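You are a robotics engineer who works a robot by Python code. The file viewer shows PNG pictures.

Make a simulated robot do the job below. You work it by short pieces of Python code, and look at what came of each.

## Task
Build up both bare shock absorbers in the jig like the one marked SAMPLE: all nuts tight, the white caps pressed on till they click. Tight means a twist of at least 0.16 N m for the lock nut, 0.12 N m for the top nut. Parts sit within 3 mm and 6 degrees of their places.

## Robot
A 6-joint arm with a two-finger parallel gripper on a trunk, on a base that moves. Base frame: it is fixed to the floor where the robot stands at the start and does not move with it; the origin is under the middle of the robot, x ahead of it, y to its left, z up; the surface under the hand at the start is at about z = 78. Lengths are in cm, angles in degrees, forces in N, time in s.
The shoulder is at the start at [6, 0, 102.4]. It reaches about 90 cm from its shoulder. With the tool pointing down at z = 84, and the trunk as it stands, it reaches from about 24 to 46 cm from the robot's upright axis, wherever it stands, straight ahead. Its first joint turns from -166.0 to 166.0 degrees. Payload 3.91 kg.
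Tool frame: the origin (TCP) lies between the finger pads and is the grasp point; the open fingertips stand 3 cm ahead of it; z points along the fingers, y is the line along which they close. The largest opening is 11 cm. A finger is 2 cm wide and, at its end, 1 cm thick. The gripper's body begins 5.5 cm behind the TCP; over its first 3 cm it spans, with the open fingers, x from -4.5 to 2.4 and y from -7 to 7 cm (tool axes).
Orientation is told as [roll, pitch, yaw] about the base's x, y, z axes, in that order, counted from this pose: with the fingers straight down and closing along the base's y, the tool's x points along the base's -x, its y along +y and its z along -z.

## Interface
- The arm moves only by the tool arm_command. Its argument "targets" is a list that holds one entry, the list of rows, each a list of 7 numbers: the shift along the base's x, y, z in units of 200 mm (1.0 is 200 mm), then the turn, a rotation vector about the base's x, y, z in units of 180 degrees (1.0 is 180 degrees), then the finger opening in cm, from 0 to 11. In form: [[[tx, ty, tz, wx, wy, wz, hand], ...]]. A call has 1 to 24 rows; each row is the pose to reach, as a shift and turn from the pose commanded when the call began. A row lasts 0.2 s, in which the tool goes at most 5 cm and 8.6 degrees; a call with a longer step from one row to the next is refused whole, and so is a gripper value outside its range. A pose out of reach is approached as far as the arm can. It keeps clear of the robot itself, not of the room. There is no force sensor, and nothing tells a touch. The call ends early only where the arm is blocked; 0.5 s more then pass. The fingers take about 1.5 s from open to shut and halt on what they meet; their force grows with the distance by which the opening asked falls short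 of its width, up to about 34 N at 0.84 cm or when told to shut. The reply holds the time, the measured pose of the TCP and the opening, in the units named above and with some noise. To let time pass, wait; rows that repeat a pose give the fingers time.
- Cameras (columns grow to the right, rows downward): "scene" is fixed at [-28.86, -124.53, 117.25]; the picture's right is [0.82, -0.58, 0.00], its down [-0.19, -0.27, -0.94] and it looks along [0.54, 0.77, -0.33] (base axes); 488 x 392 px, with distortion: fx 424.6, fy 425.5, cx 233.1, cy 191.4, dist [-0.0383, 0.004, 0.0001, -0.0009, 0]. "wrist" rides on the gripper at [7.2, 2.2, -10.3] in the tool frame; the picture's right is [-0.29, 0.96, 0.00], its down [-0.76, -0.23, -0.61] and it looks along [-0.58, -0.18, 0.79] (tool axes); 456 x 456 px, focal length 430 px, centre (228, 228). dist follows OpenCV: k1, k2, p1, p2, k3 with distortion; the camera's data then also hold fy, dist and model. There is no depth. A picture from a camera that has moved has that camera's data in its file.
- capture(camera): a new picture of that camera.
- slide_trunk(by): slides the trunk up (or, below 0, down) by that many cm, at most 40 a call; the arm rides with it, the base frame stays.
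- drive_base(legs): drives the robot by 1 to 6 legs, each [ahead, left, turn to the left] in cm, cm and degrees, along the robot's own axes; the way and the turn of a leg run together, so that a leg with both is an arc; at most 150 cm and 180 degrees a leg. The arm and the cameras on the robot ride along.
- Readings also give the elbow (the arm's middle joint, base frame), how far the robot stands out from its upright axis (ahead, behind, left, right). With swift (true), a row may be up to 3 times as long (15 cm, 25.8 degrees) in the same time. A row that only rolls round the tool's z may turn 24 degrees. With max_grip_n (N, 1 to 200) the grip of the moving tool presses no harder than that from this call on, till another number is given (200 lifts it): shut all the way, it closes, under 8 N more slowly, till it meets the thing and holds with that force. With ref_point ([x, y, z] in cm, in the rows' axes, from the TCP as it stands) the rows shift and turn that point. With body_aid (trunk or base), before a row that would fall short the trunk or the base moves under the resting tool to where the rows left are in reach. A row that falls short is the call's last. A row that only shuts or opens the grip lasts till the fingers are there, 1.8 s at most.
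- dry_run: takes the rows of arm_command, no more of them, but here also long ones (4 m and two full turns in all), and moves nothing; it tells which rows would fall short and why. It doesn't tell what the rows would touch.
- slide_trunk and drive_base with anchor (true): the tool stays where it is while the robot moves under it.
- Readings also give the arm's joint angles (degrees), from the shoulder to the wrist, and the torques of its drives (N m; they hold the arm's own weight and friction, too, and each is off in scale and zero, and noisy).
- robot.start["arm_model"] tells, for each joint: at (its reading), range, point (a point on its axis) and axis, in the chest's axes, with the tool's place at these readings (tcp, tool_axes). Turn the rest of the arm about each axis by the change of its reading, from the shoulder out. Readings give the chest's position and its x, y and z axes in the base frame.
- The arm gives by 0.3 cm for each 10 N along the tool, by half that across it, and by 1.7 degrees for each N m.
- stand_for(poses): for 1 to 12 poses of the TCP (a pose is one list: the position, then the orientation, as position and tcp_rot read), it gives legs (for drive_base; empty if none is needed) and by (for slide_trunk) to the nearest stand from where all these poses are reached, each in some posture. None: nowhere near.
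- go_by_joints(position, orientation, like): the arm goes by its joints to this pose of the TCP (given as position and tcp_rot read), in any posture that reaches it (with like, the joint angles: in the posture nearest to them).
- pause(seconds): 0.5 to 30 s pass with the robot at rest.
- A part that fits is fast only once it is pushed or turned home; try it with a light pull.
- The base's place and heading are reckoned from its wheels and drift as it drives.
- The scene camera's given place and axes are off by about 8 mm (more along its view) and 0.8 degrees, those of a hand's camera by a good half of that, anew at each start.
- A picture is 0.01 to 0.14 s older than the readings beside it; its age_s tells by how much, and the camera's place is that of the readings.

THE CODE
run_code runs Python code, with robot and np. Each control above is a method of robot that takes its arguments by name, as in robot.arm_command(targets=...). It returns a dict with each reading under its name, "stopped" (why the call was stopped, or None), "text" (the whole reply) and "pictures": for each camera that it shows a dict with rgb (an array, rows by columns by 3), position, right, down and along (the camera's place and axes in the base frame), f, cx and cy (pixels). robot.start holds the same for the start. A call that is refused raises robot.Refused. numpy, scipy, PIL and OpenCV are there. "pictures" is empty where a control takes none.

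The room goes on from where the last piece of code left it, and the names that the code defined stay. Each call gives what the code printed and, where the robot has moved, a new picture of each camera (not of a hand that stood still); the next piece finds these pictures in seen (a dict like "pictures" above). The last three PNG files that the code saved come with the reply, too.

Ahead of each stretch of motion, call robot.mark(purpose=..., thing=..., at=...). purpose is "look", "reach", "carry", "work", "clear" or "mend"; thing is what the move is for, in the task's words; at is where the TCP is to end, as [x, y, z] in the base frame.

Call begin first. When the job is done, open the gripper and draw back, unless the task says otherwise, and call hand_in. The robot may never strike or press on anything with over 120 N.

Request:
begin()

```text
The code runs in /workdir/runs/start0.
t: 0.0
position: [41.67, -19.71, 107.43]
tcp_rot: [0.0, 0.0, 0.0]
opening: 11.0
joint angles: [28.9, 18.1, 0.0, 84.2, 0.0, 77.7, -28.9]
joint torques: [-0.9, -10.61, -1.39, -7.9, 0.12, 0.16, -0.18]
elbow: [13.45, -4.09, 137.98]
trunk travel left (down, up): [-46.4, 12.6]
robot x, y, heading: [-0.16, -0.03, -0.1]
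stands out: [46.9, 29.6, 29.6, 29.6]
chest position: [-0.07, 0.07, 102.4]
chest axes: [[1.0, 0.0, -0.0004], [0.0, 1.0, 0.0], [0.0004, 0.0, 1.0]]
at 0 s; pictures: scene, wrist
```

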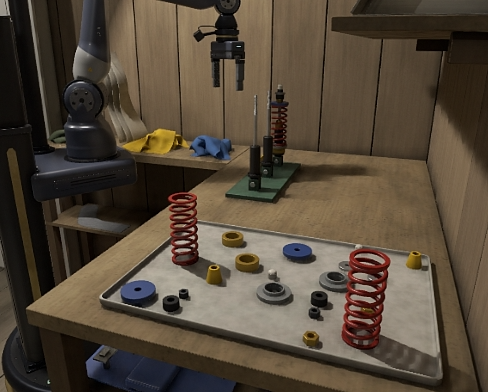

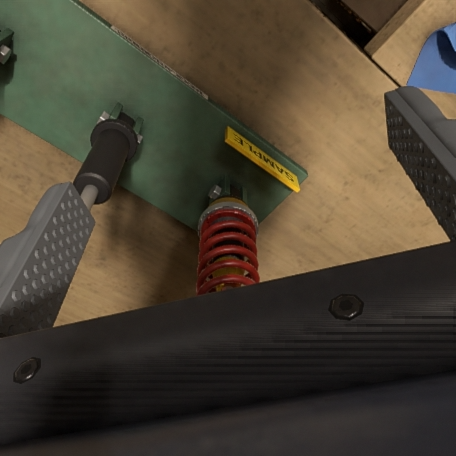

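```python
import json
from PIL import Image
s=robot.start
for k,v in s.items():
    if k!='pictures': print(k, v)
for c,p in s['pictures'].items():
    print(c,{k:v for k,v in p.items() if k!='rgb'})
im=Image.fromarray(s['pictures']['scene']['rgb'])
im.crop((80,170,460,392)).resize((1520,888),Image.LANCZOS).save('a.png')
im.crop((200,60,330,220)).resize((910,1120),Image.LANCZOS).save('b.png')
```

```text
stopped None
text t: 0.0
position: [41.67, -19.71, 107.43]
tcp_rot: [0.0, 0.0, 0.0]
opening: 11.0
joint angles: [28.9, 18.1, 0.0, 84.2, 0.0, 77.7, -28.9]
joint torques: [-0.9, -10.61, -1.39, -7.9, 0.12, 0.16, -0.18]
elbow: [13.45, -4.09, 137.98]
trunk travel left (down, up): [-46.4, 12.6]
robot x, y, heading: [-0.16, -0.03, -0.1]
stands out: [46.9, 29.6, 29.6, 29.6]
chest position: [-0.07, 0.07, 102.4]
chest axes: [[1.0, 0.0, -0.0004], [0.0, 1.0, 0.0], [0.0004, 0.0, 1.0]]
t 0.0
position [41.67, -19.71, 107.43]
tcp_rot [0.0, 0.0, 0.0]
opening 11.0
joint angles [28.9, 18.1, 0.0, 84.2, 0.0, 77.7, -28.9]
joint torques [-0.9, -10.61, -1.39, -7.9, 0.12, 0.16, -0.18]
elbow [13.45, -4.09, 137.98]
trunk travel left (down, up) [-46.4, 12.6]
robot x, y, heading [-0.16, -0.03, -0.1]
stands out [46.9, 29.6, 29.6, 29.6]
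chest position [-0.07, 0.07, 102.4]
chest axes [[1.0, 0.0, -0.0004], [0.0, 1.0, 0.0], [0.0004, 0.0, 1.0]]
arm_model {'at': [28.87, 18.11, 0.0, 84.22, 0.0, 77.67, -28.87], 'range': [[-164.0, 164.0], [-84.0, 118.0], [0.0, 0.0], [2.0, 152.0], [-164.0, 164.0], [-115.0, 115.0], [-172.0, 172.0]], 'point': [[5.96, 0.0, -16.54], [5.96, 0.0, 0.02], [8.93, -1.64, 10.4], [13.36, -4.09, 35.55], [22.0, -8.85, 30.33], [41.55, -19.63, 25.45], [41.55, -19.63, 18.45]], 'axis': [[0.0004, 0.0, -1.0], [0.4828, 0.8758, 0.0002], [0.0, 0.0, 0.0], [0.4828, 0.8758, 0.0002], [0.8556, -0.4716, -0.2133], [0.4828, 0.8758, 0.0002], [0.0003, 0.0001, -1.0]], 'slides': [False, False, False, False, False, False, False], 'tcp': [41.55, -19.63, 4.95], 'tool_axes': [[-1.0, -0.0001, -0.0003], [-0.0001, 1.0, 0.0001], [0.0003, 0.0001, -1.0]]}
scene {'position': array([ -28.86, -124.53,  117.25]), 'right': array([ 0.8176, -0.5757,  0.    ]), 'down': array([-0.1918, -0.2724, -0.9429]), 'along': array([ 0.5429,  0.7709, -0.3331]), 'f': 424.6, 'cx': 233.1, 'cy': 191.4, 'fy': 425.5, 'dist': array([-0.0383,  0.004 ,  0.0001, -0.0009,  0.    ]), 'model': 'radial', 'age_s': 0.09}
wrist {'position': array([ 34.35, -17.41, 117.69]), 'right': array([0.2905, 0.9569, 0.0017]), 'down': array([ 0.7605, -0.2319,  0.6066]), 'along': array([ 0.5808, -0.1749, -0.795 ]), 'f': 430.0, 'cx': 228.0, 'cy': 228.0, 'age_s': 0.046}
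at 0 s; pictures: a.png, b.png
```

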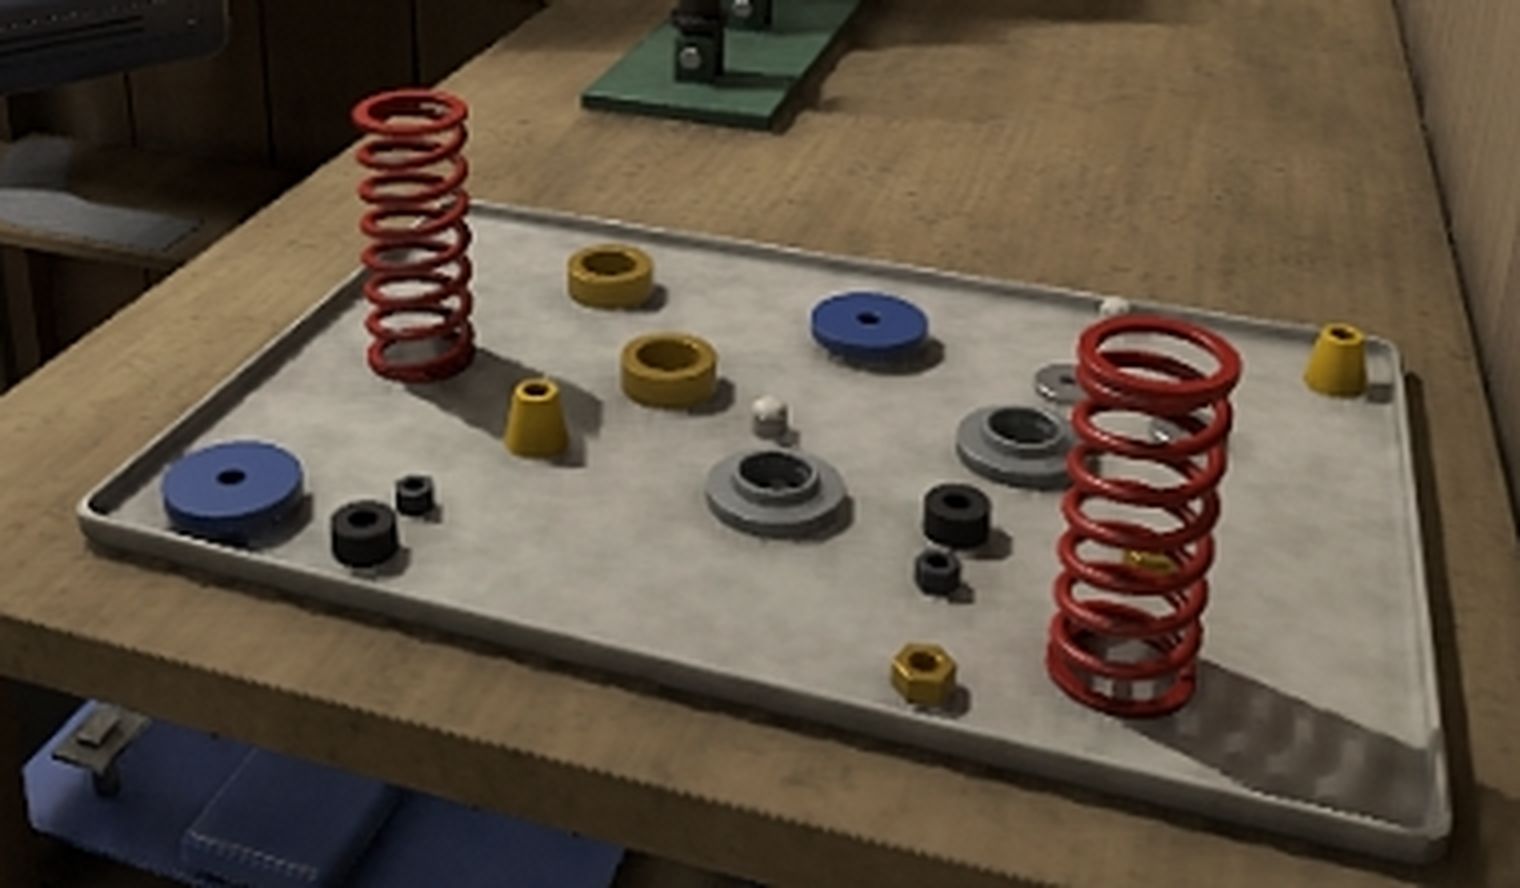

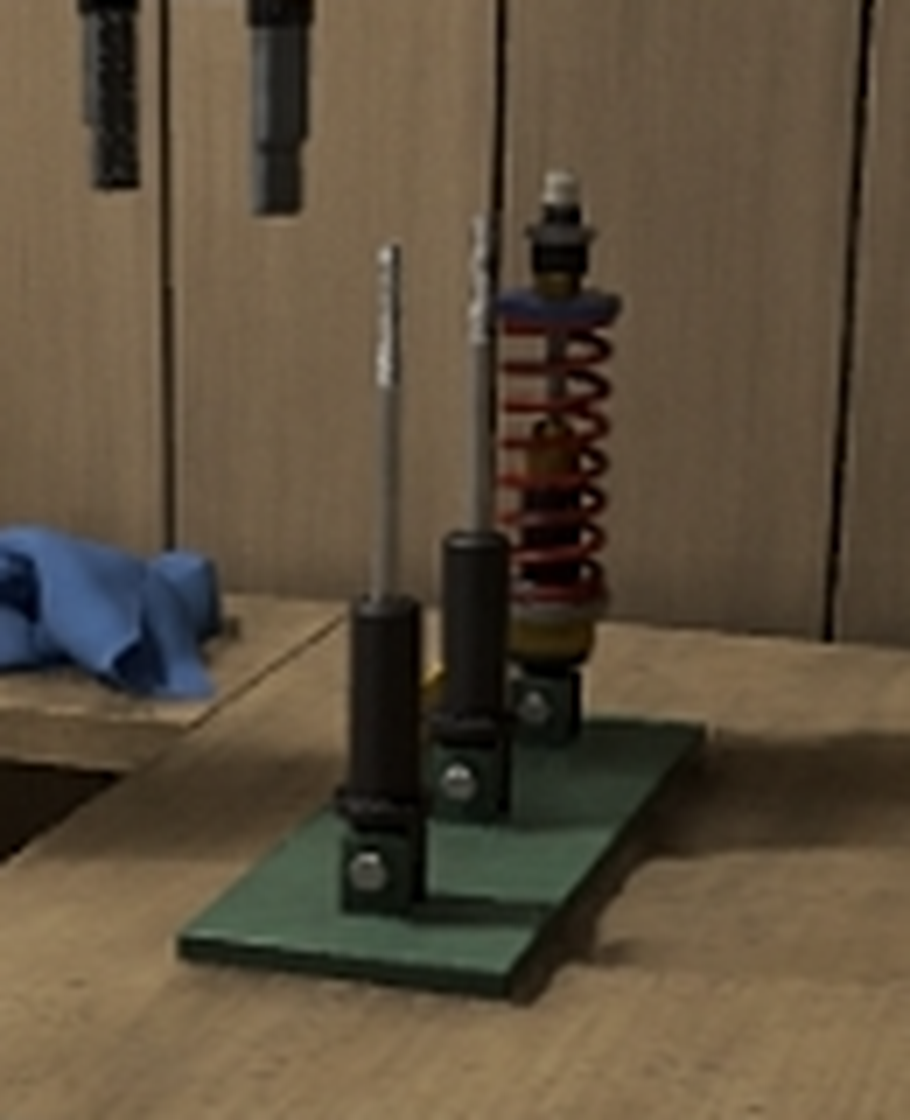

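```python
import cv2
def cap(cam,n=6):
    ps=[robot.capture(camera=cam) for _ in range(n)]
    ps=[p['pictures'][cam] if 'pictures' in p else p for p in ps]
    p=dict(ps[-1]); p['rgb']=np.mean([q['rgb'].astype(float) for q in ps],0)
    p['position']=np.mean([q['position'] for q in ps],0)
    for k in ('right','down','along'): p[k]=np.mean([q[k] for q in ps],0)
    return p
r=robot.capture(camera='scene'); print(r.keys(), r.get('text'))
S0=cap('scene',12); W0=cap('wrist',8)
def zoom(p,box,k,fn,gain=1.0,gamma=1.0,grid=None):
    a=np.clip(255*(np.clip(p['rgb']*gain,0,255)/255.)**gamma,0,255).astype(np.uint8)
    x0,y0,x1,y1=box
    im=Image.fromarray(a).crop(box).resize(((x1-x0)*k,(y1-y0)*k),Image.BICUBIC)
    if grid:
        from PIL import ImageDraw
        d=ImageDraw.Draw(im)
        for x in range((x0//grid+1)*grid,x1,grid):
            X=(x-x0+.5)*k; d.line([X,0,X,8],fill=(0,255,255)); d.text((X+2,8),str(x),fill=(0,255,255))
        for y in range((y0//grid+1)*grid,y1,grid):
            Y=(y-y0+.5)*k; d.line([0,Y,8,Y],fill=(0,255,255)); d.text((10,Y-5),str(y),fill=(0,255,255))
    if fn: im.save(fn)
    return im
zoom(S0,(240,75,310,205),10,'a.png',gain=1.3,gamma=0.7,grid=10)
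zoom(S0,(290,225,450,360),8,'b.png',gamma=0.8,grid=10)
zoom(W0,(0,0,456,330),3,'c.png',gamma=0.7,grid=20)
print(W0['position'],W0['right'],W0['down'],W0['along'])
```

```text
dict_keys(['stopped', 'text', 'taken', 'pictures']) taken
[ 34.35 -17.41 117.69] [0.2905 0.9569 0.0017] [ 0.7605 -0.2319  0.6066] [ 0.5808 -0.1749 -0.795 ]
at 0 s; pictures: a.png, b.png, c.png
```

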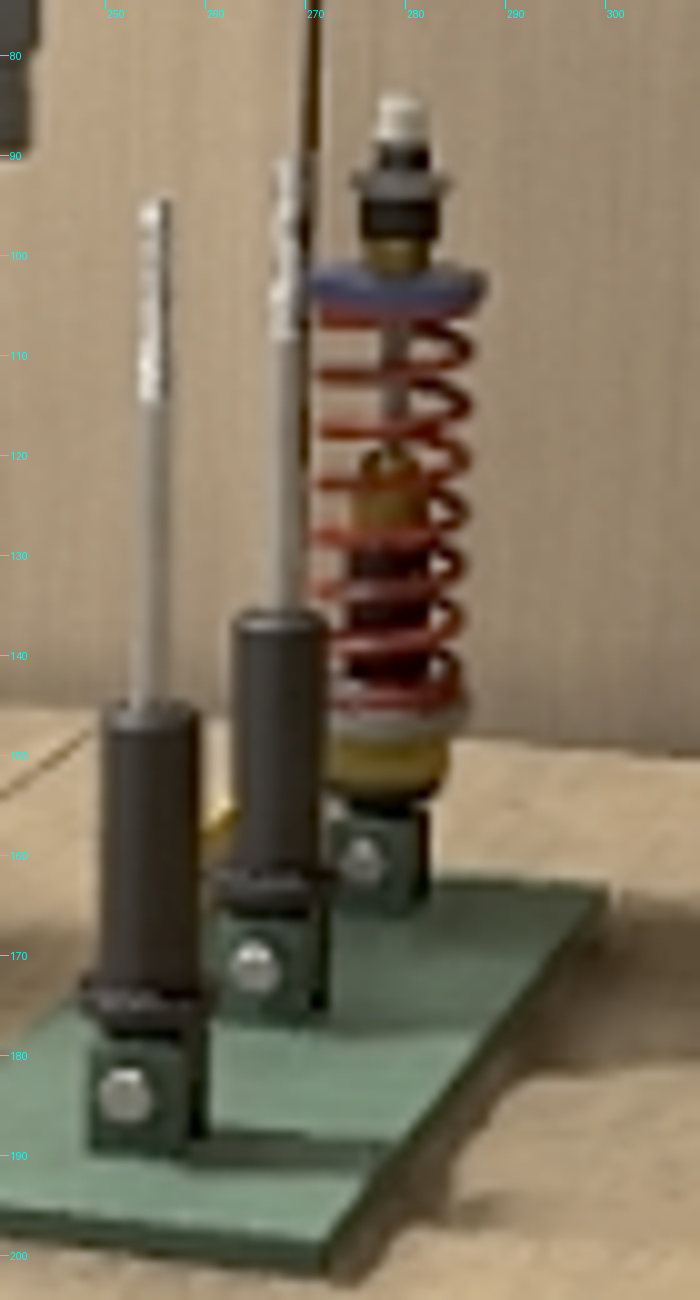

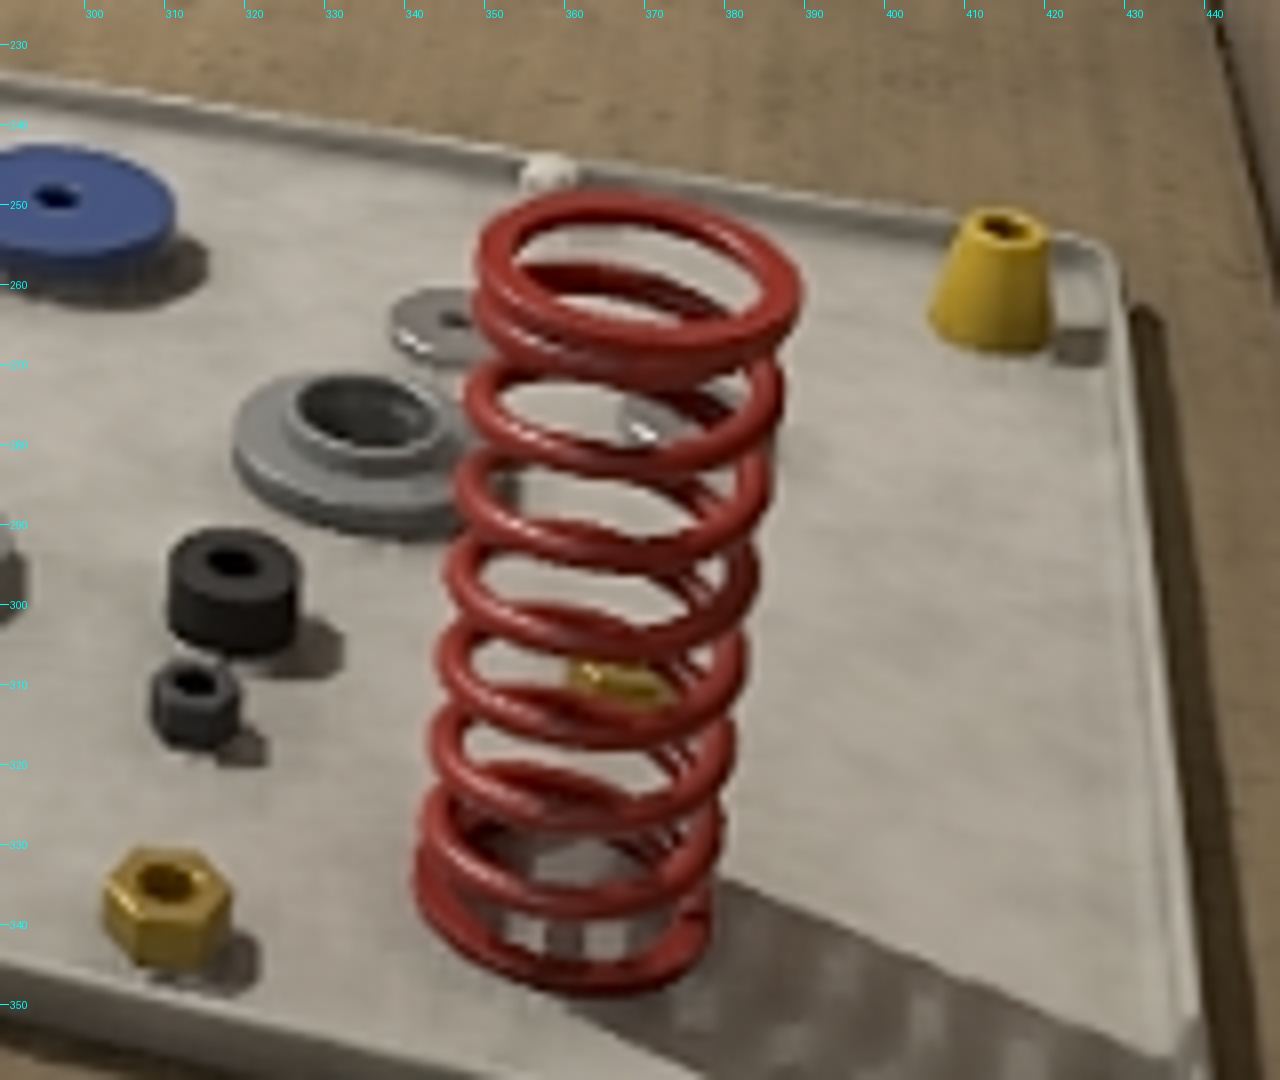

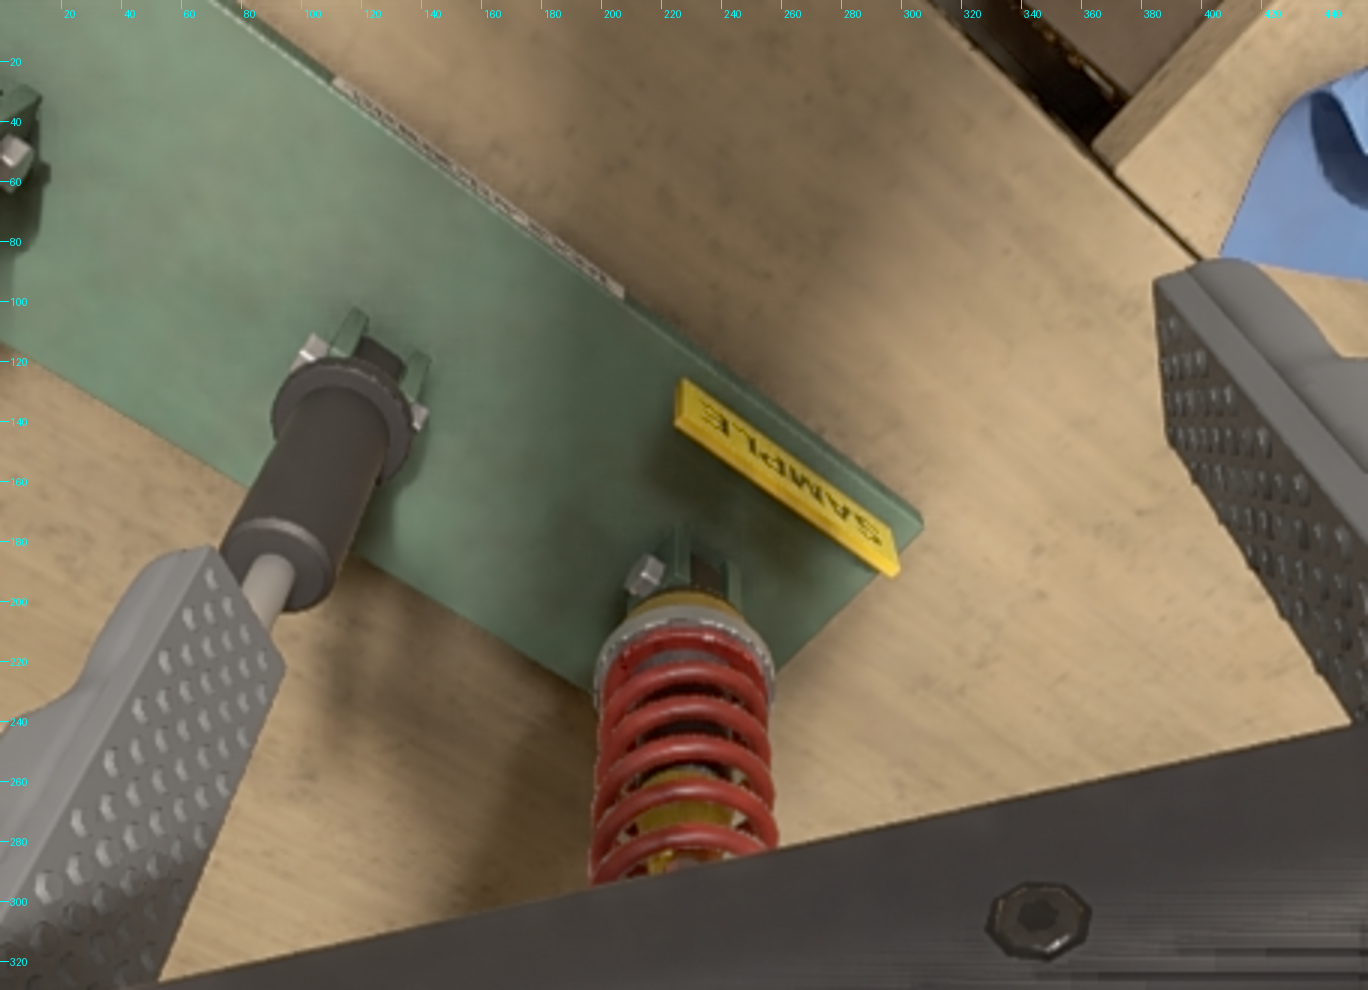

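```python
np.set_printoptions(precision=2,suppress=True,linewidth=160)
def ray(p,u,v):
    x=(u-p['cx'])/p['f']; y=(v-p['cy'])/p.get('fy',p['f'])
    if 'dist' in p:
        K=np.array([[p['f'],0,p['cx']],[0,p['fy'],p['cy']],[0,0,1]])
        x,y=cv2.undistortPoints(np.array([[[u,v]]],float),K,np.array(p['dist'],float))[0,0]
    d=x*np.array(p['right'])+y*np.array(p['down'])+np.array(p['along'])
    return d/np.linalg.norm(d)
def atz(p,u,v,z):
    d=ray(p,u,v); o=np.array(p['position']); return o+d*(z-o[2])/d[2]
def proj(p,X):
    X=np.atleast_2d(np.array(X,float))-p['position']
    z=X@p['along']; x=X@p['right']/z; y=X@p['down']/z
    if 'dist' in p:
        k1,k2,p1,p2,k3=p['dist']; r2=x*x+y*y; f=1+k1*r2+k2*r2**2+k3*r2**3
        x,y=x*f+2*p1*x*y+p2*(r2+2*x*x), y*f+p1*(r2+2*y*y)+2*p2*x*y
    return np.stack([p['cx']+p['f']*x,p['cy']+p.get('fy',p['f'])*y],1)
def tri(obs):
    A=np.zeros((3,3));b=np.zeros(3)
    for p,u,v in obs:
        d=ray(p,u,v);M=np.eye(3)-np.outer(d,d);A+=M;b+=M@p['position']
    X=np.linalg.solve(A,b)
    return X,[np.round(proj(p,X)[0]-[u,v],1).tolist() for p,u,v in obs]
print('plate corner far-left?',atz(W0,306.5,174,78.8))
print('mid body top',tri([(S0,267.5,136.5),(W0,92,187)]))
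print('mid collar',tri([(S0,266.8,162.5),(W0,113.5,139)]))
print('mid bolt',tri([(S0,265,171),(W0,104,117)]))
print('sample bolt',tri([(S0,275.8,160.3),(W0,215,190)]))
for n,(u,v) in dict(near=(254.3,188),mid=(266.5,175.5),samp=(277.3,165),pl1=(225.5,194),pl2=(272,198.5),pl3=(300,163)).items(): print(n,atz(S0,u,v,78.8))
parts=dict(springA=(185.5,258,78.4),springB=(360,337.5,78.4),ring1=(232.5,235.5,79.8),ring2=(247,259,79.8),blue1=(138,289,79.8),blue2=(297,249.3,79.8),cone1=(214,267,80.5),cone2=(414.5,253,80.5),seat1=(274,287.5,79.6),seat2=(335,276,79.6),bush1=(171,299,79.6),bush2=(318.5,295,79.6),tn1=(183.5,291,79.3),tn2=(314,309.7,79.3),ln1=(310.5,335,79.4),ln2=(367,307,79.4),w1=(346.5,264.5,78.7),w2=(374,276,78.7),cap1=(272,272,79.4),cap2=(358,246,79.4))
for n,(u,v,z) in parts.items():
    X=atz(S0,u,v,z); print(n,X,'r from shoulder',np.hypot(X[0]-6,X[1]).round(1),'az',np.degrees(np.arctan2(X[1],X[0]-6)).round(0))
for n,(u,v) in dict(t1=(99,297),t2=(441,381),t3=(430,255),t4=(192,220)).items(): print(n,atz(S0,u,v,79))
for n,(u,v) in dict(e1=(27,308),e2=(250,146),e3=(428,160),e4=(290,392),e5=(480,340)).items(): print(n,atz(S0,u,v,78))
zoom(S0,(0,0,488,392),3,'a.png',gamma=0.6,grid=20)
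```

```text
plate corner far-left? [ 58.39 -16.12  78.8 ]
mid body top (array([ 47.82, -31.95,  91.23]), [[-1.6, 1.1], [-1.5, 7.7]])
mid collar (array([ 47.74, -31.95,  83.57]), [[-1.8, 1.0], [-1.3, 7.0]])
mid bolt (array([ 46.41, -32.74,  81.41]), [[-2.0, 1.0], [-1.3, 7.4]])
sample bolt (array([ 56.66, -25.63,  81.36]), [[-1.8, 1.1], [-1.4, 6.5]])
near [ 40.26 -36.62  78.8 ]
mid [ 50.46 -29.55  78.8 ]
samp [ 60.77 -22.6   78.8 ]
pl1 [ 30.95 -36.08  78.8 ]
pl2 [ 38.89 -45.88  78.8 ]
pl3 [ 68.63 -25.12  78.8 ]
springA [  5.16 -60.48  78.4 ] r from shoulder 60.5 az -91.0
springB [ 13.73 -94.9   78.4 ] r from shoulder 95.2 az -85.0
ring1 [ 16.5  -59.91  79.8 ] r from shoulder 60.8 az -80.0
ring2 [ 12.94 -69.59  79.8 ] r from shoulder 69.9 az -84.0
blue1 [ -7.41 -67.51  79.8 ] r from shoulder 68.8 az -101.0
blue2 [ 23.06 -72.05  79.8 ] r from shoulder 74.0 az -77.0
cone1 [  5.77 -69.62  80.5 ] r from shoulder 69.6 az -90.0
cone2 [ 38.85 -86.83  80.5 ] r from shoulder 92.8 az -69.0
seat1 [ 10.99 -79.51  79.6 ] r from shoulder 79.7 az -86.0
seat2 [ 21.82 -82.81  79.6 ] r from shoulder 84.3 az -79.0
bush1 [ -4.23 -72.8   79.6 ] r from shoulder 73.5 az -98.0
bush2 [ 15.31 -85.25  79.6 ] r from shoulder 85.8 az -84.0
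tn1 [ -1.32 -71.52  79.3 ] r from shoulder 71.9 az -96.0
tn2 [ 12.24 -87.34  79.3 ] r from shoulder 87.6 az -86.0
ln1 [  7.52 -91.34  79.4 ] r from shoulder 91.4 az -89.0
ln2 [ 19.18 -91.65  79.4 ] r from shoulder 92.6 az -82.0
w1 [ 27.84 -80.25  78.7 ] r from shoulder 83.2 az -75.0
w2 [ 28.6  -85.81  78.7 ] r from shoulder 88.7 az -75.0
cap1 [ 14.13 -75.27  79.4 ] r from shoulder 75.7 az -84.0
cap2 [ 34.4  -77.44  79.4 ] r from shoulder 82.5 az -70.0
t1 [-13.01 -64.93  79.  ]
t2 [  14.57 -106.41   79.  ]
t3 [ 43.31 -87.52  79.  ]
t4 [ 14.63 -46.55  79.  ]
e1 [-22.99 -59.95  78.  ]
e2 [71.77  6.69 78.  ]
e3 [110.92 -46.23  78.  ]
e4 [ -0.62 -96.25  78.  ]
e5 [  27.47 -105.     78.  ]
at 0 s; pictures: a.png
```

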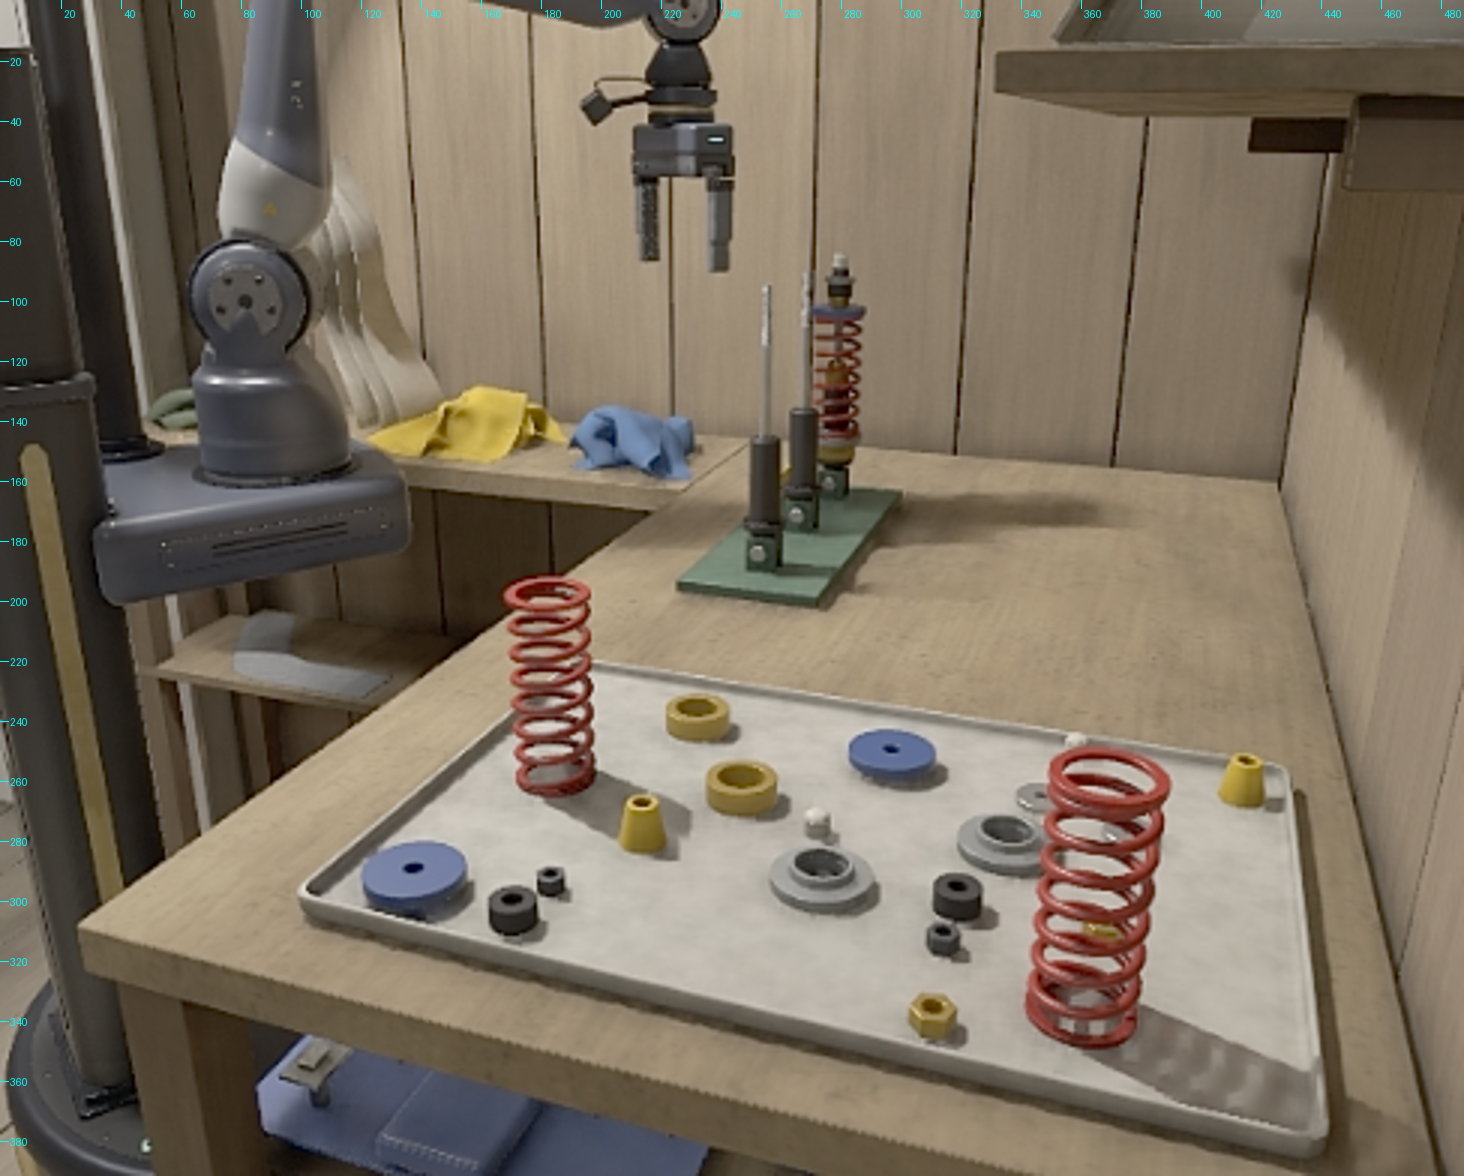

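```python
ea=np.array([np.cos(np.radians(35)),np.sin(np.radians(35))]); ed=np.array([ea[1],-ea[0]])
def ad(X): return np.array([X[:2]@ea,X[:2]@ed])
P0={n:atz(S0,*v) for n,v in parts.items()}
for n,X in P0.items(): print(n,ad(X))
def sf(name,poses):
    try:
        r=robot.stand_for(poses=poses); print(name,r['text'] if isinstance(r,dict) else r)
    except robot.Refused as e: print(name,'refused',e)
rodN=[37.6,-39,0];rodM=[47.8,-32,0]
for n in ['ring1','seat1','seat2','cone2','springB','ln1','ln2','w2']:
    X=P0[n]; sf(n,[[X[0],X[1],81.5,0,0,-55]])
sf('all',[[*P0[n][:2],81.5,0,0,-55] for n in ['cone2','springB','blue1']]+[[47.8,-32,110,0,0,-55]])
sf('near',[[*P0[n][:2],81.5,0,0,-55] for n in ['seat1','cap1','blue1']]+[[47.8,-32,110,0,0,-55]])
```

```text
springA [-30.46  52.5 ]
springB [-43.19  85.62]
ring1 [-20.85  58.54]
ring2 [-29.31  64.43]
blue1 [-44.8   51.05]
blue2 [-22.43  72.25]
cone1 [-35.2   60.34]
cone2 [-17.98  93.41]
seat1 [-36.6   71.43]
seat2 [-29.63  80.34]
bush1 [-45.22  57.21]
bush2 [-36.36  78.62]
tn1 [-42.1   57.82]
tn2 [-40.07  78.56]
ln1 [-46.23  79.13]
ln2 [-36.86  86.08]
w1 [-23.23  81.71]
w2 [-25.79  86.69]
cap1 [-31.6   69.77]
cap2 [-16.24  83.16]
ring1 legs: [[-7.5, -7.5, 0.0]]
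by: 0.0
seat1 legs: [[-15.0, -15.0, 0.0], [0.0, 0.0, -15.0]]
by: 0.0
seat2 legs: None
by: None
cone2 legs: None
by: None
springB legs: None
by: None
ln1 legs: None
by: None
ln2 legs: None
by: None
w2 legs: None
by: None
all legs: None
by: None
near legs: [[-15.0, -15.0, 0.0], [0.0, 0.0, -30.0]]
by: 10.0
at 0 s; pictures: scene, wrist
```

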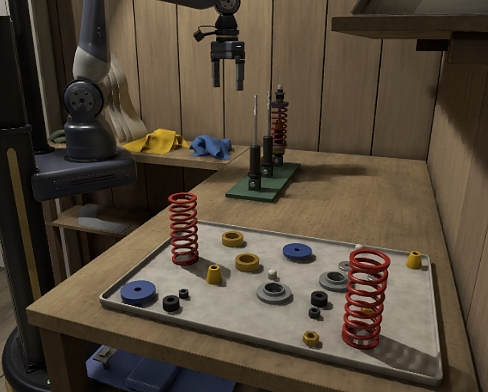

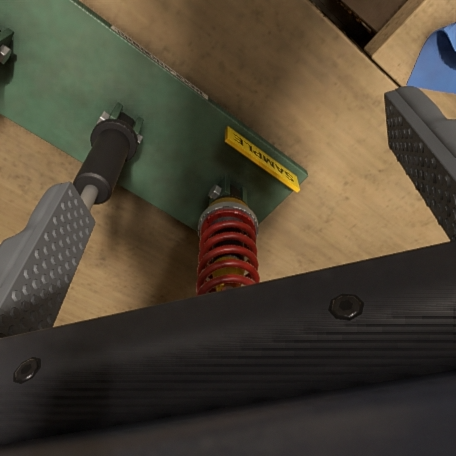

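```python
def atd(p,u,v,dd):
    r=ray(p,u,v);o=p['position'];t=(dd-o[:2]@ed)/(r[:2]@ed);X=o+t*r;return np.array([X[:2]@ea,X[:2]@ed,X[2]])
def ata(p,u,v,aa):
    r=ray(p,u,v);o=p['position'];t=(aa-o[:2]@ea)/(r[:2]@ea);X=o+t*r;return np.array([X[:2]@ea,X[:2]@ed,X[2]])
print('edge wrist',ad(atz(W0,310,0,78)),ad(atz(W0,400,88,78)))
print('jig edge wrist',ad(atz(W0,70,0,78.8)),ad(atz(W0,306.5,174,78.8)),ad(atz(W0,0,114,78.8)),ad(atz(W0,196,230,78.8)))
print('shelf wall', atd(S0,449,39,101.6))
for dd in (75,80,85): print(dd,atd(S0,331.5,31,dd),atd(S0,372,38,dd),atd(S0,331.5,17,dd))
for dd in (36,40,45,50): print('box',dd,atd(S0,86,358,dd),atd(S0,100,345,dd))
r=ray(S0,3,352);o=S0['position'];t=-(o[:2]@r[:2])/(r[:2]@r[:2]);print('base tangent',o+t*r)
print('leg',atd(S0,41,330,38),atd(S0,62,335,38))
T=np.array(s['position'])
print('cam',proj(S0,W0['position']),'tips',proj(S0,[T+[0,6,-3],T+[0,-6,-3]]),'palm',proj(S0,[T+[x,y,5.5] for x in(-2.4,4.5) for y in (-7,7)]))
zoom(S0,(180,0,260,100),11,'a.png',gamma=0.55,grid=10)
zoom(S0,(0,290,260,392),5,'b.png',gamma=0.45,grid=20)
zoom(S0,(320,0,488,100),8,'c.png',gamma=0.55,grid=20)
```

```text
edge wrist [27.6  34.91] [39.39 34.99]
jig edge wrist [12.11 46.88] [38.58 46.69] [11.17 59.88] [33.82 59.75]
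shelf wall [ 56.94 101.6  118.55]
75 [-15.82  75.   119.09] [135.98  75.   119.36] [-16.98  75.   121.3 ]
80 [-53.72  80.   118.21] [ 25.49  80.   118.35] [-54.32  80.   119.36]
85 [-91.61  85.   117.33] [-85.    85.   117.34] [-91.67  85.   117.43]
box 36 [-42.32  36.    59.47] [-37.91  36.    59.19]
box 40 [-46.59  40.    64.14] [-42.53  40.    63.88]
box 45 [-51.92  45.    69.98] [-48.31  45.    69.75]
box 50 [-57.26  50.    75.83] [-54.09  50.    75.62]
base tangent [-26.35   0.53  28.91]
leg [-53.22  38.    74.4 ] [-49.18  38.    70.48]
cam [[196.9   40.12]] tips [[212.78  86.51]
 [235.84  90.01]] palm [[230.79  58.69]
 [203.63  57.23]
 [251.15  58.17]
 [223.08  56.77]]
at 0 s; pictures: a.png, b.png, c.png
```

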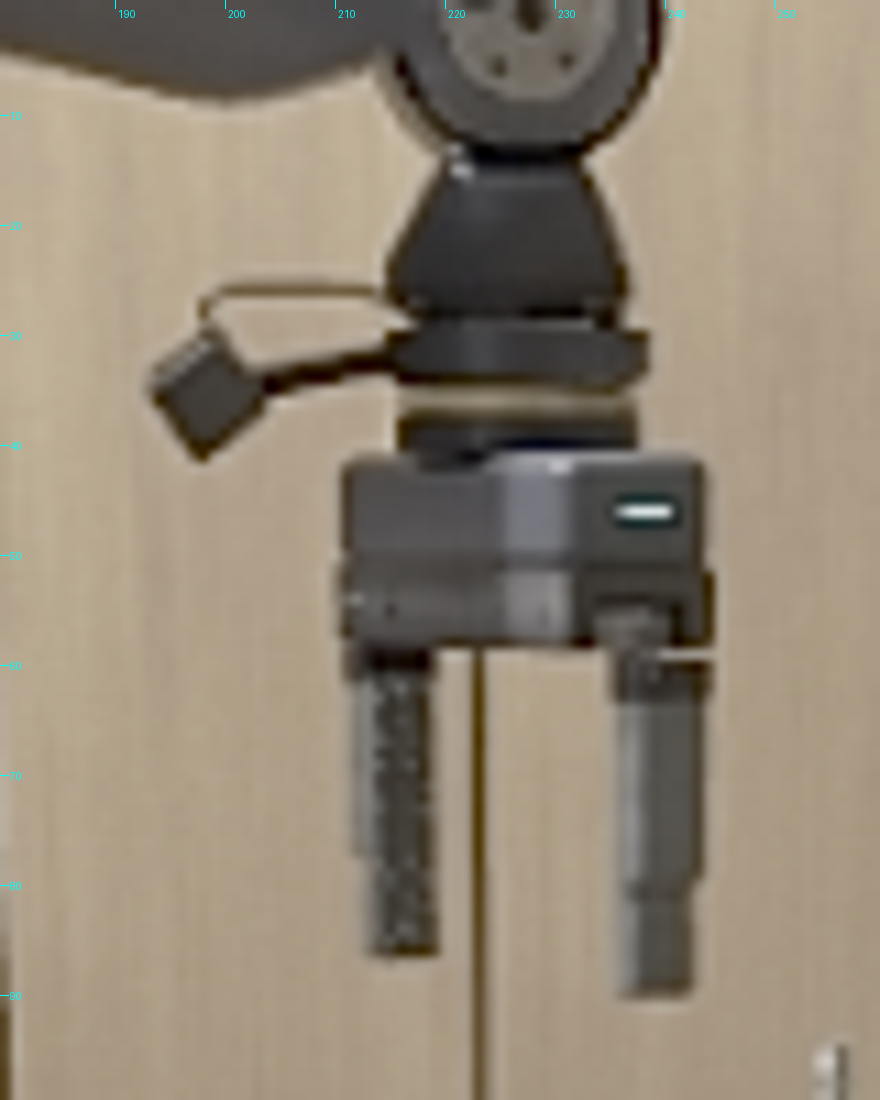

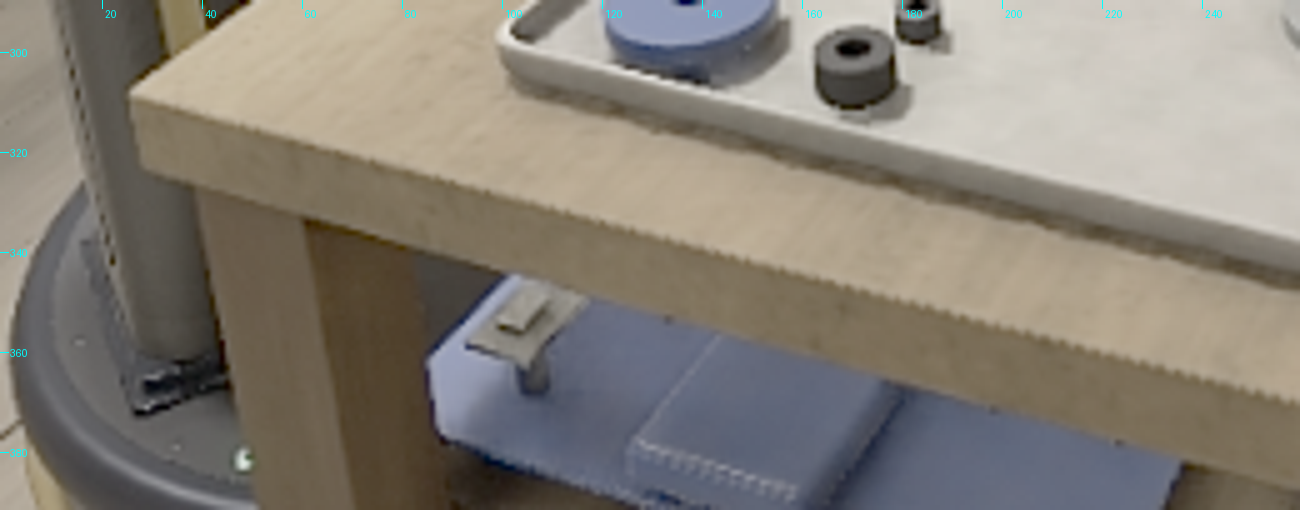

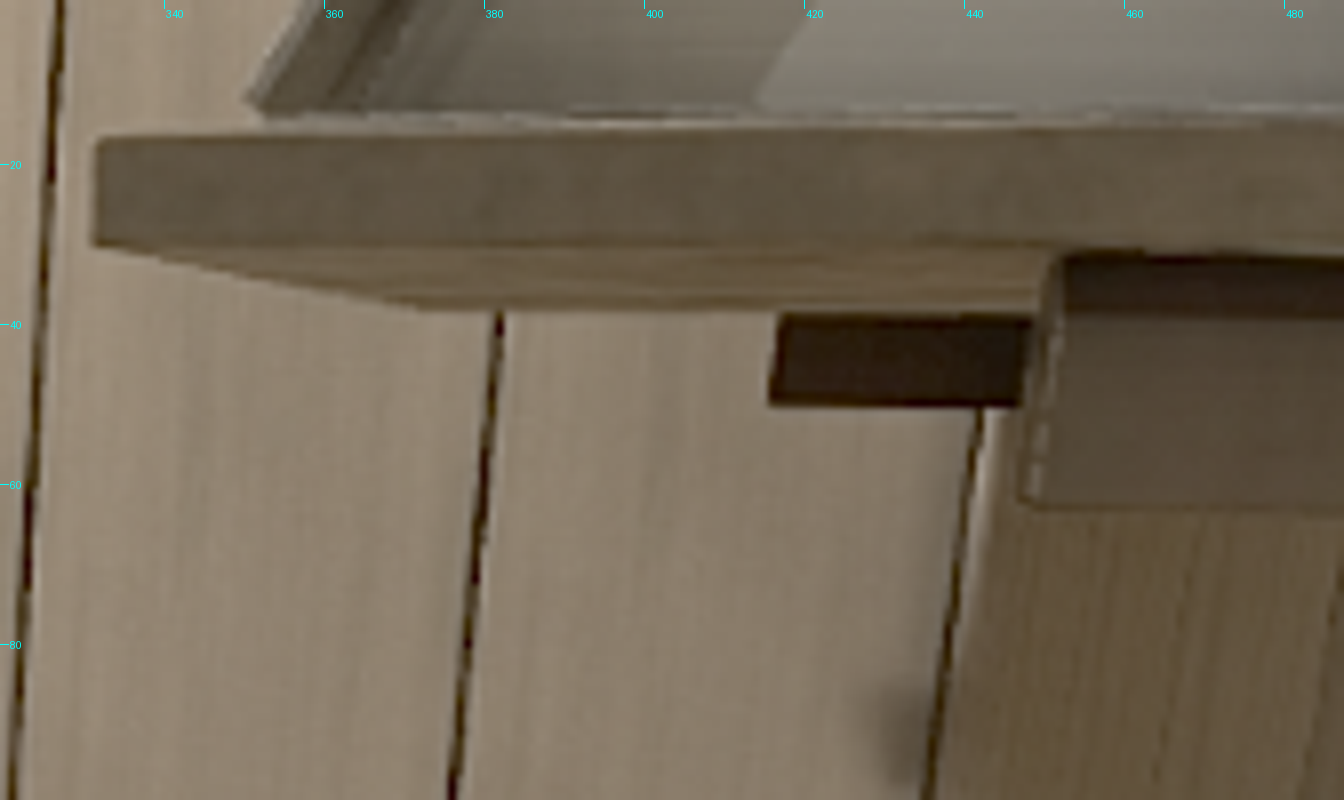

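```python
from scipy.spatial.transform import Rotation as Rot, Slerp
from scipy.optimize import least_squares
R0=np.diag([-1.,1,-1])
def rpy2R(rpy): return Rot.from_euler('xyz',rpy,degrees=True).as_matrix()@R0
def R2rpy(R): return Rot.from_matrix(R@R0.T).as_euler('xyz',degrees=True)
def camR(p):
    M=np.array([p['right'],p['down'],p['along']]).T
    U,_,Vt=np.linalg.svd(M); return U@Vt
Rc=R0.T@camR(W0); print(Rc.T.round(4).tolist())
tc=np.array([7.2,2.2,-10.3])
al=np.array([-7.2,-2.2,0]); print(al/np.linalg.norm(al), np.degrees(np.arccos(Rc[2,2])))
camT=dict(position=tc,right=Rc[:,0],down=Rc[:,1],along=Rc[:,2],f=430.,cx=228.,cy=228.)
for y in(-5.5,5.5):
    for x in (1,-1): print(x,y,proj(camT,[x,y,3]),proj(camT,[x,y,0]))
zoom(W0,(0,165,120,345),6,'a.png',gamma=0.7,grid=10)
zoom(W0,(360,70,456,250),6,'b.png',gamma=0.6,grid=10)
print(robot.dry_run(targets=[[[0,0,0.1,0,0,0,11]]]))
```

```text
[[-0.2905, 0.9569, -0.0017], [-0.7605, -0.2319, -0.6066], [-0.5808, -0.1749, 0.795]]
[-0.96 -0.29  0.  ] 37.3423210149474
1 -5.5 [[ 73.15 184.59]] [[ 45.2  236.28]]
-1 -5.5 [[ 98.91 226.81]] [[ 77.53 281.34]]
1 5.5 [[384.1   97.78]] [[417.5  139.86]]
-1 5.5 [[388.74 152.34]] [[419.89 200.99]]
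{'stopped': None, 'text': 'every row is in reach', 'every row is in reach': '', 'pictures': {}}
at 0 s; pictures: scene, wrist, a.png, b.png
```

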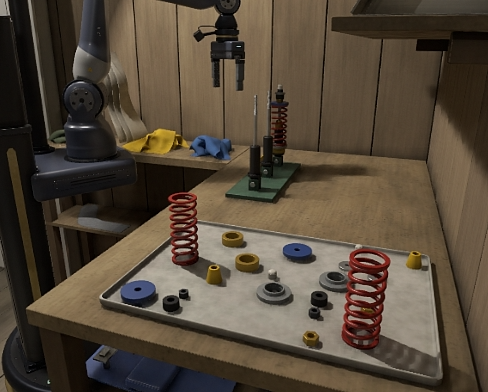

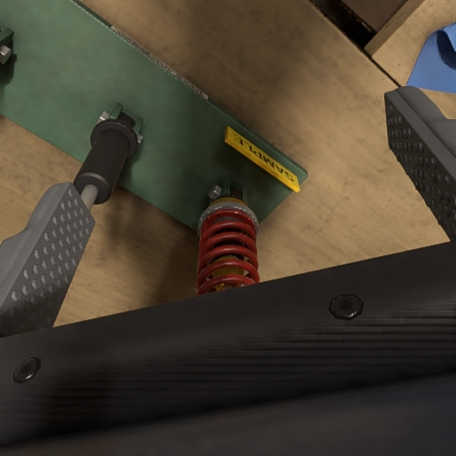

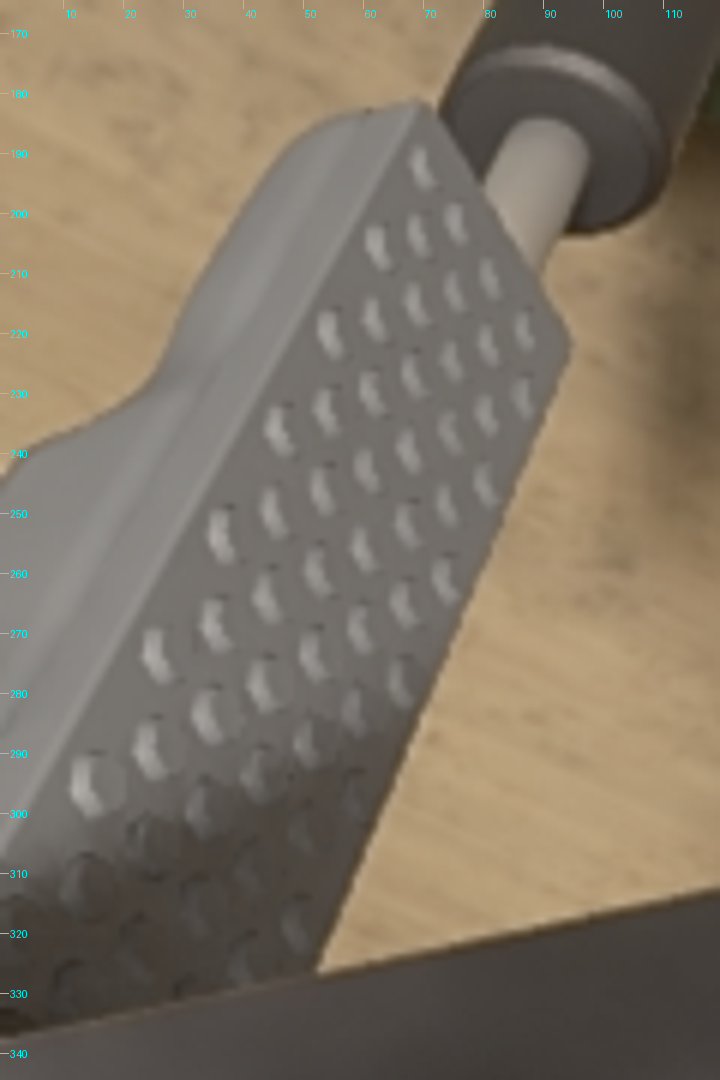

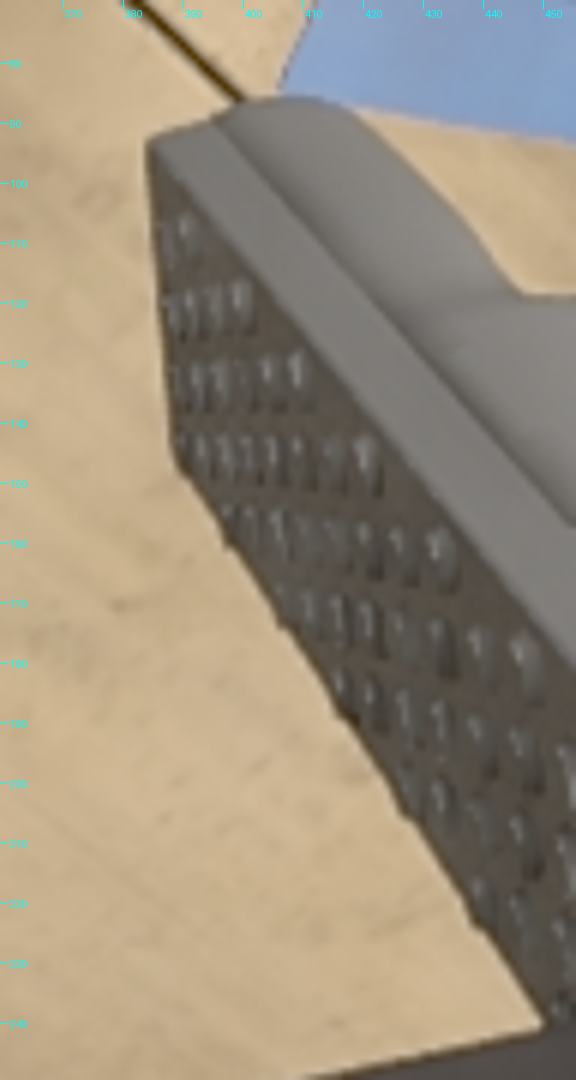

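```python
def W(a,d,z): return np.array([*(a*ea+d*ed),z])
def AD(X): X=np.asarray(X); return np.array([X[:2]@ea,X[:2]@ed,X[2]])
robot.mark(purpose='reach',thing='the parts in the tray',at=W(-44.7,45.7,111.4).round(1).tolist())
r=robot.slide_trunk(by=4); print(r['text'])
r=robot.drive_base(legs=[[0,0,-55],[3.8,-25,0]]); print(r['text'])
W1=cap('wrist',6); S1=cap('scene',8)
print({k:v for k,v in W1.items() if k!='rgb'})
zoom(W1,(0,0,456,340),3,'a.png',gamma=0.8,grid=20)
```

```text
t: 1.1
position: [41.57, -19.68, 111.3]
tcp_rot: [0.0, 0.1, 0.0]
opening: 11.0
joint angles: [28.9, 18.2, 0.0, 84.2, 0.0, 77.7, -28.9]
joint torques: [-0.44, -11.25, -1.5, -8.17, 0.09, 0.27, -0.14]
elbow: [13.33, -4.35, 142.08]
trunk travel left (down, up): [-50.4, 8.6]
robot x, y, heading: [-0.16, -0.03, -0.1]
stands out: [46.9, 29.6, 29.6, 29.6]
chest position: [0.01, -0.01, 106.38]
chest axes: [[1.0, 0.0, -0.0004], [0.0, 1.0, 0.0], [0.0004, 0.0, 1.0]]
t: 5.5
position: [-9.59, -63.07, 111.34]
tcp_rot: [0.0, 0.0, -54.1]
opening: 11.0
joint angles: [28.8, 18.1, 0.0, 84.2, 0.0, 77.7, -28.9]
joint torques: [-0.28, -10.21, -1.53, -7.9, 0.03, 0.05, -0.17]
elbow: [-13.71, -31.12, 141.85]
trunk travel left (down, up): [-50.4, 8.6]
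robot x, y, heading: [-17.93, -17.89, -54.0]
stands out: [46.9, 29.6, 29.6, 29.6]
chest position: [-17.99, -17.84, 106.39]
chest axes: [[0.5857, -0.8105, -0.0003], [0.8105, 0.5857, -0.0005], [0.0006, 0.0001, 1.0]]
{'position': array([-12.11, -56.05, 121.55]), 'right': array([ 0.95,  0.33, -0.  ]), 'down': array([ 0.26, -0.75,  0.61]), 'along': array([ 0.2 , -0.58, -0.79]), 'f': 430.0, 'cx': 228.0, 'cy': 228.0, 'age_s': 0.049}
at 5 s; pictures: scene, wrist, a.png
```

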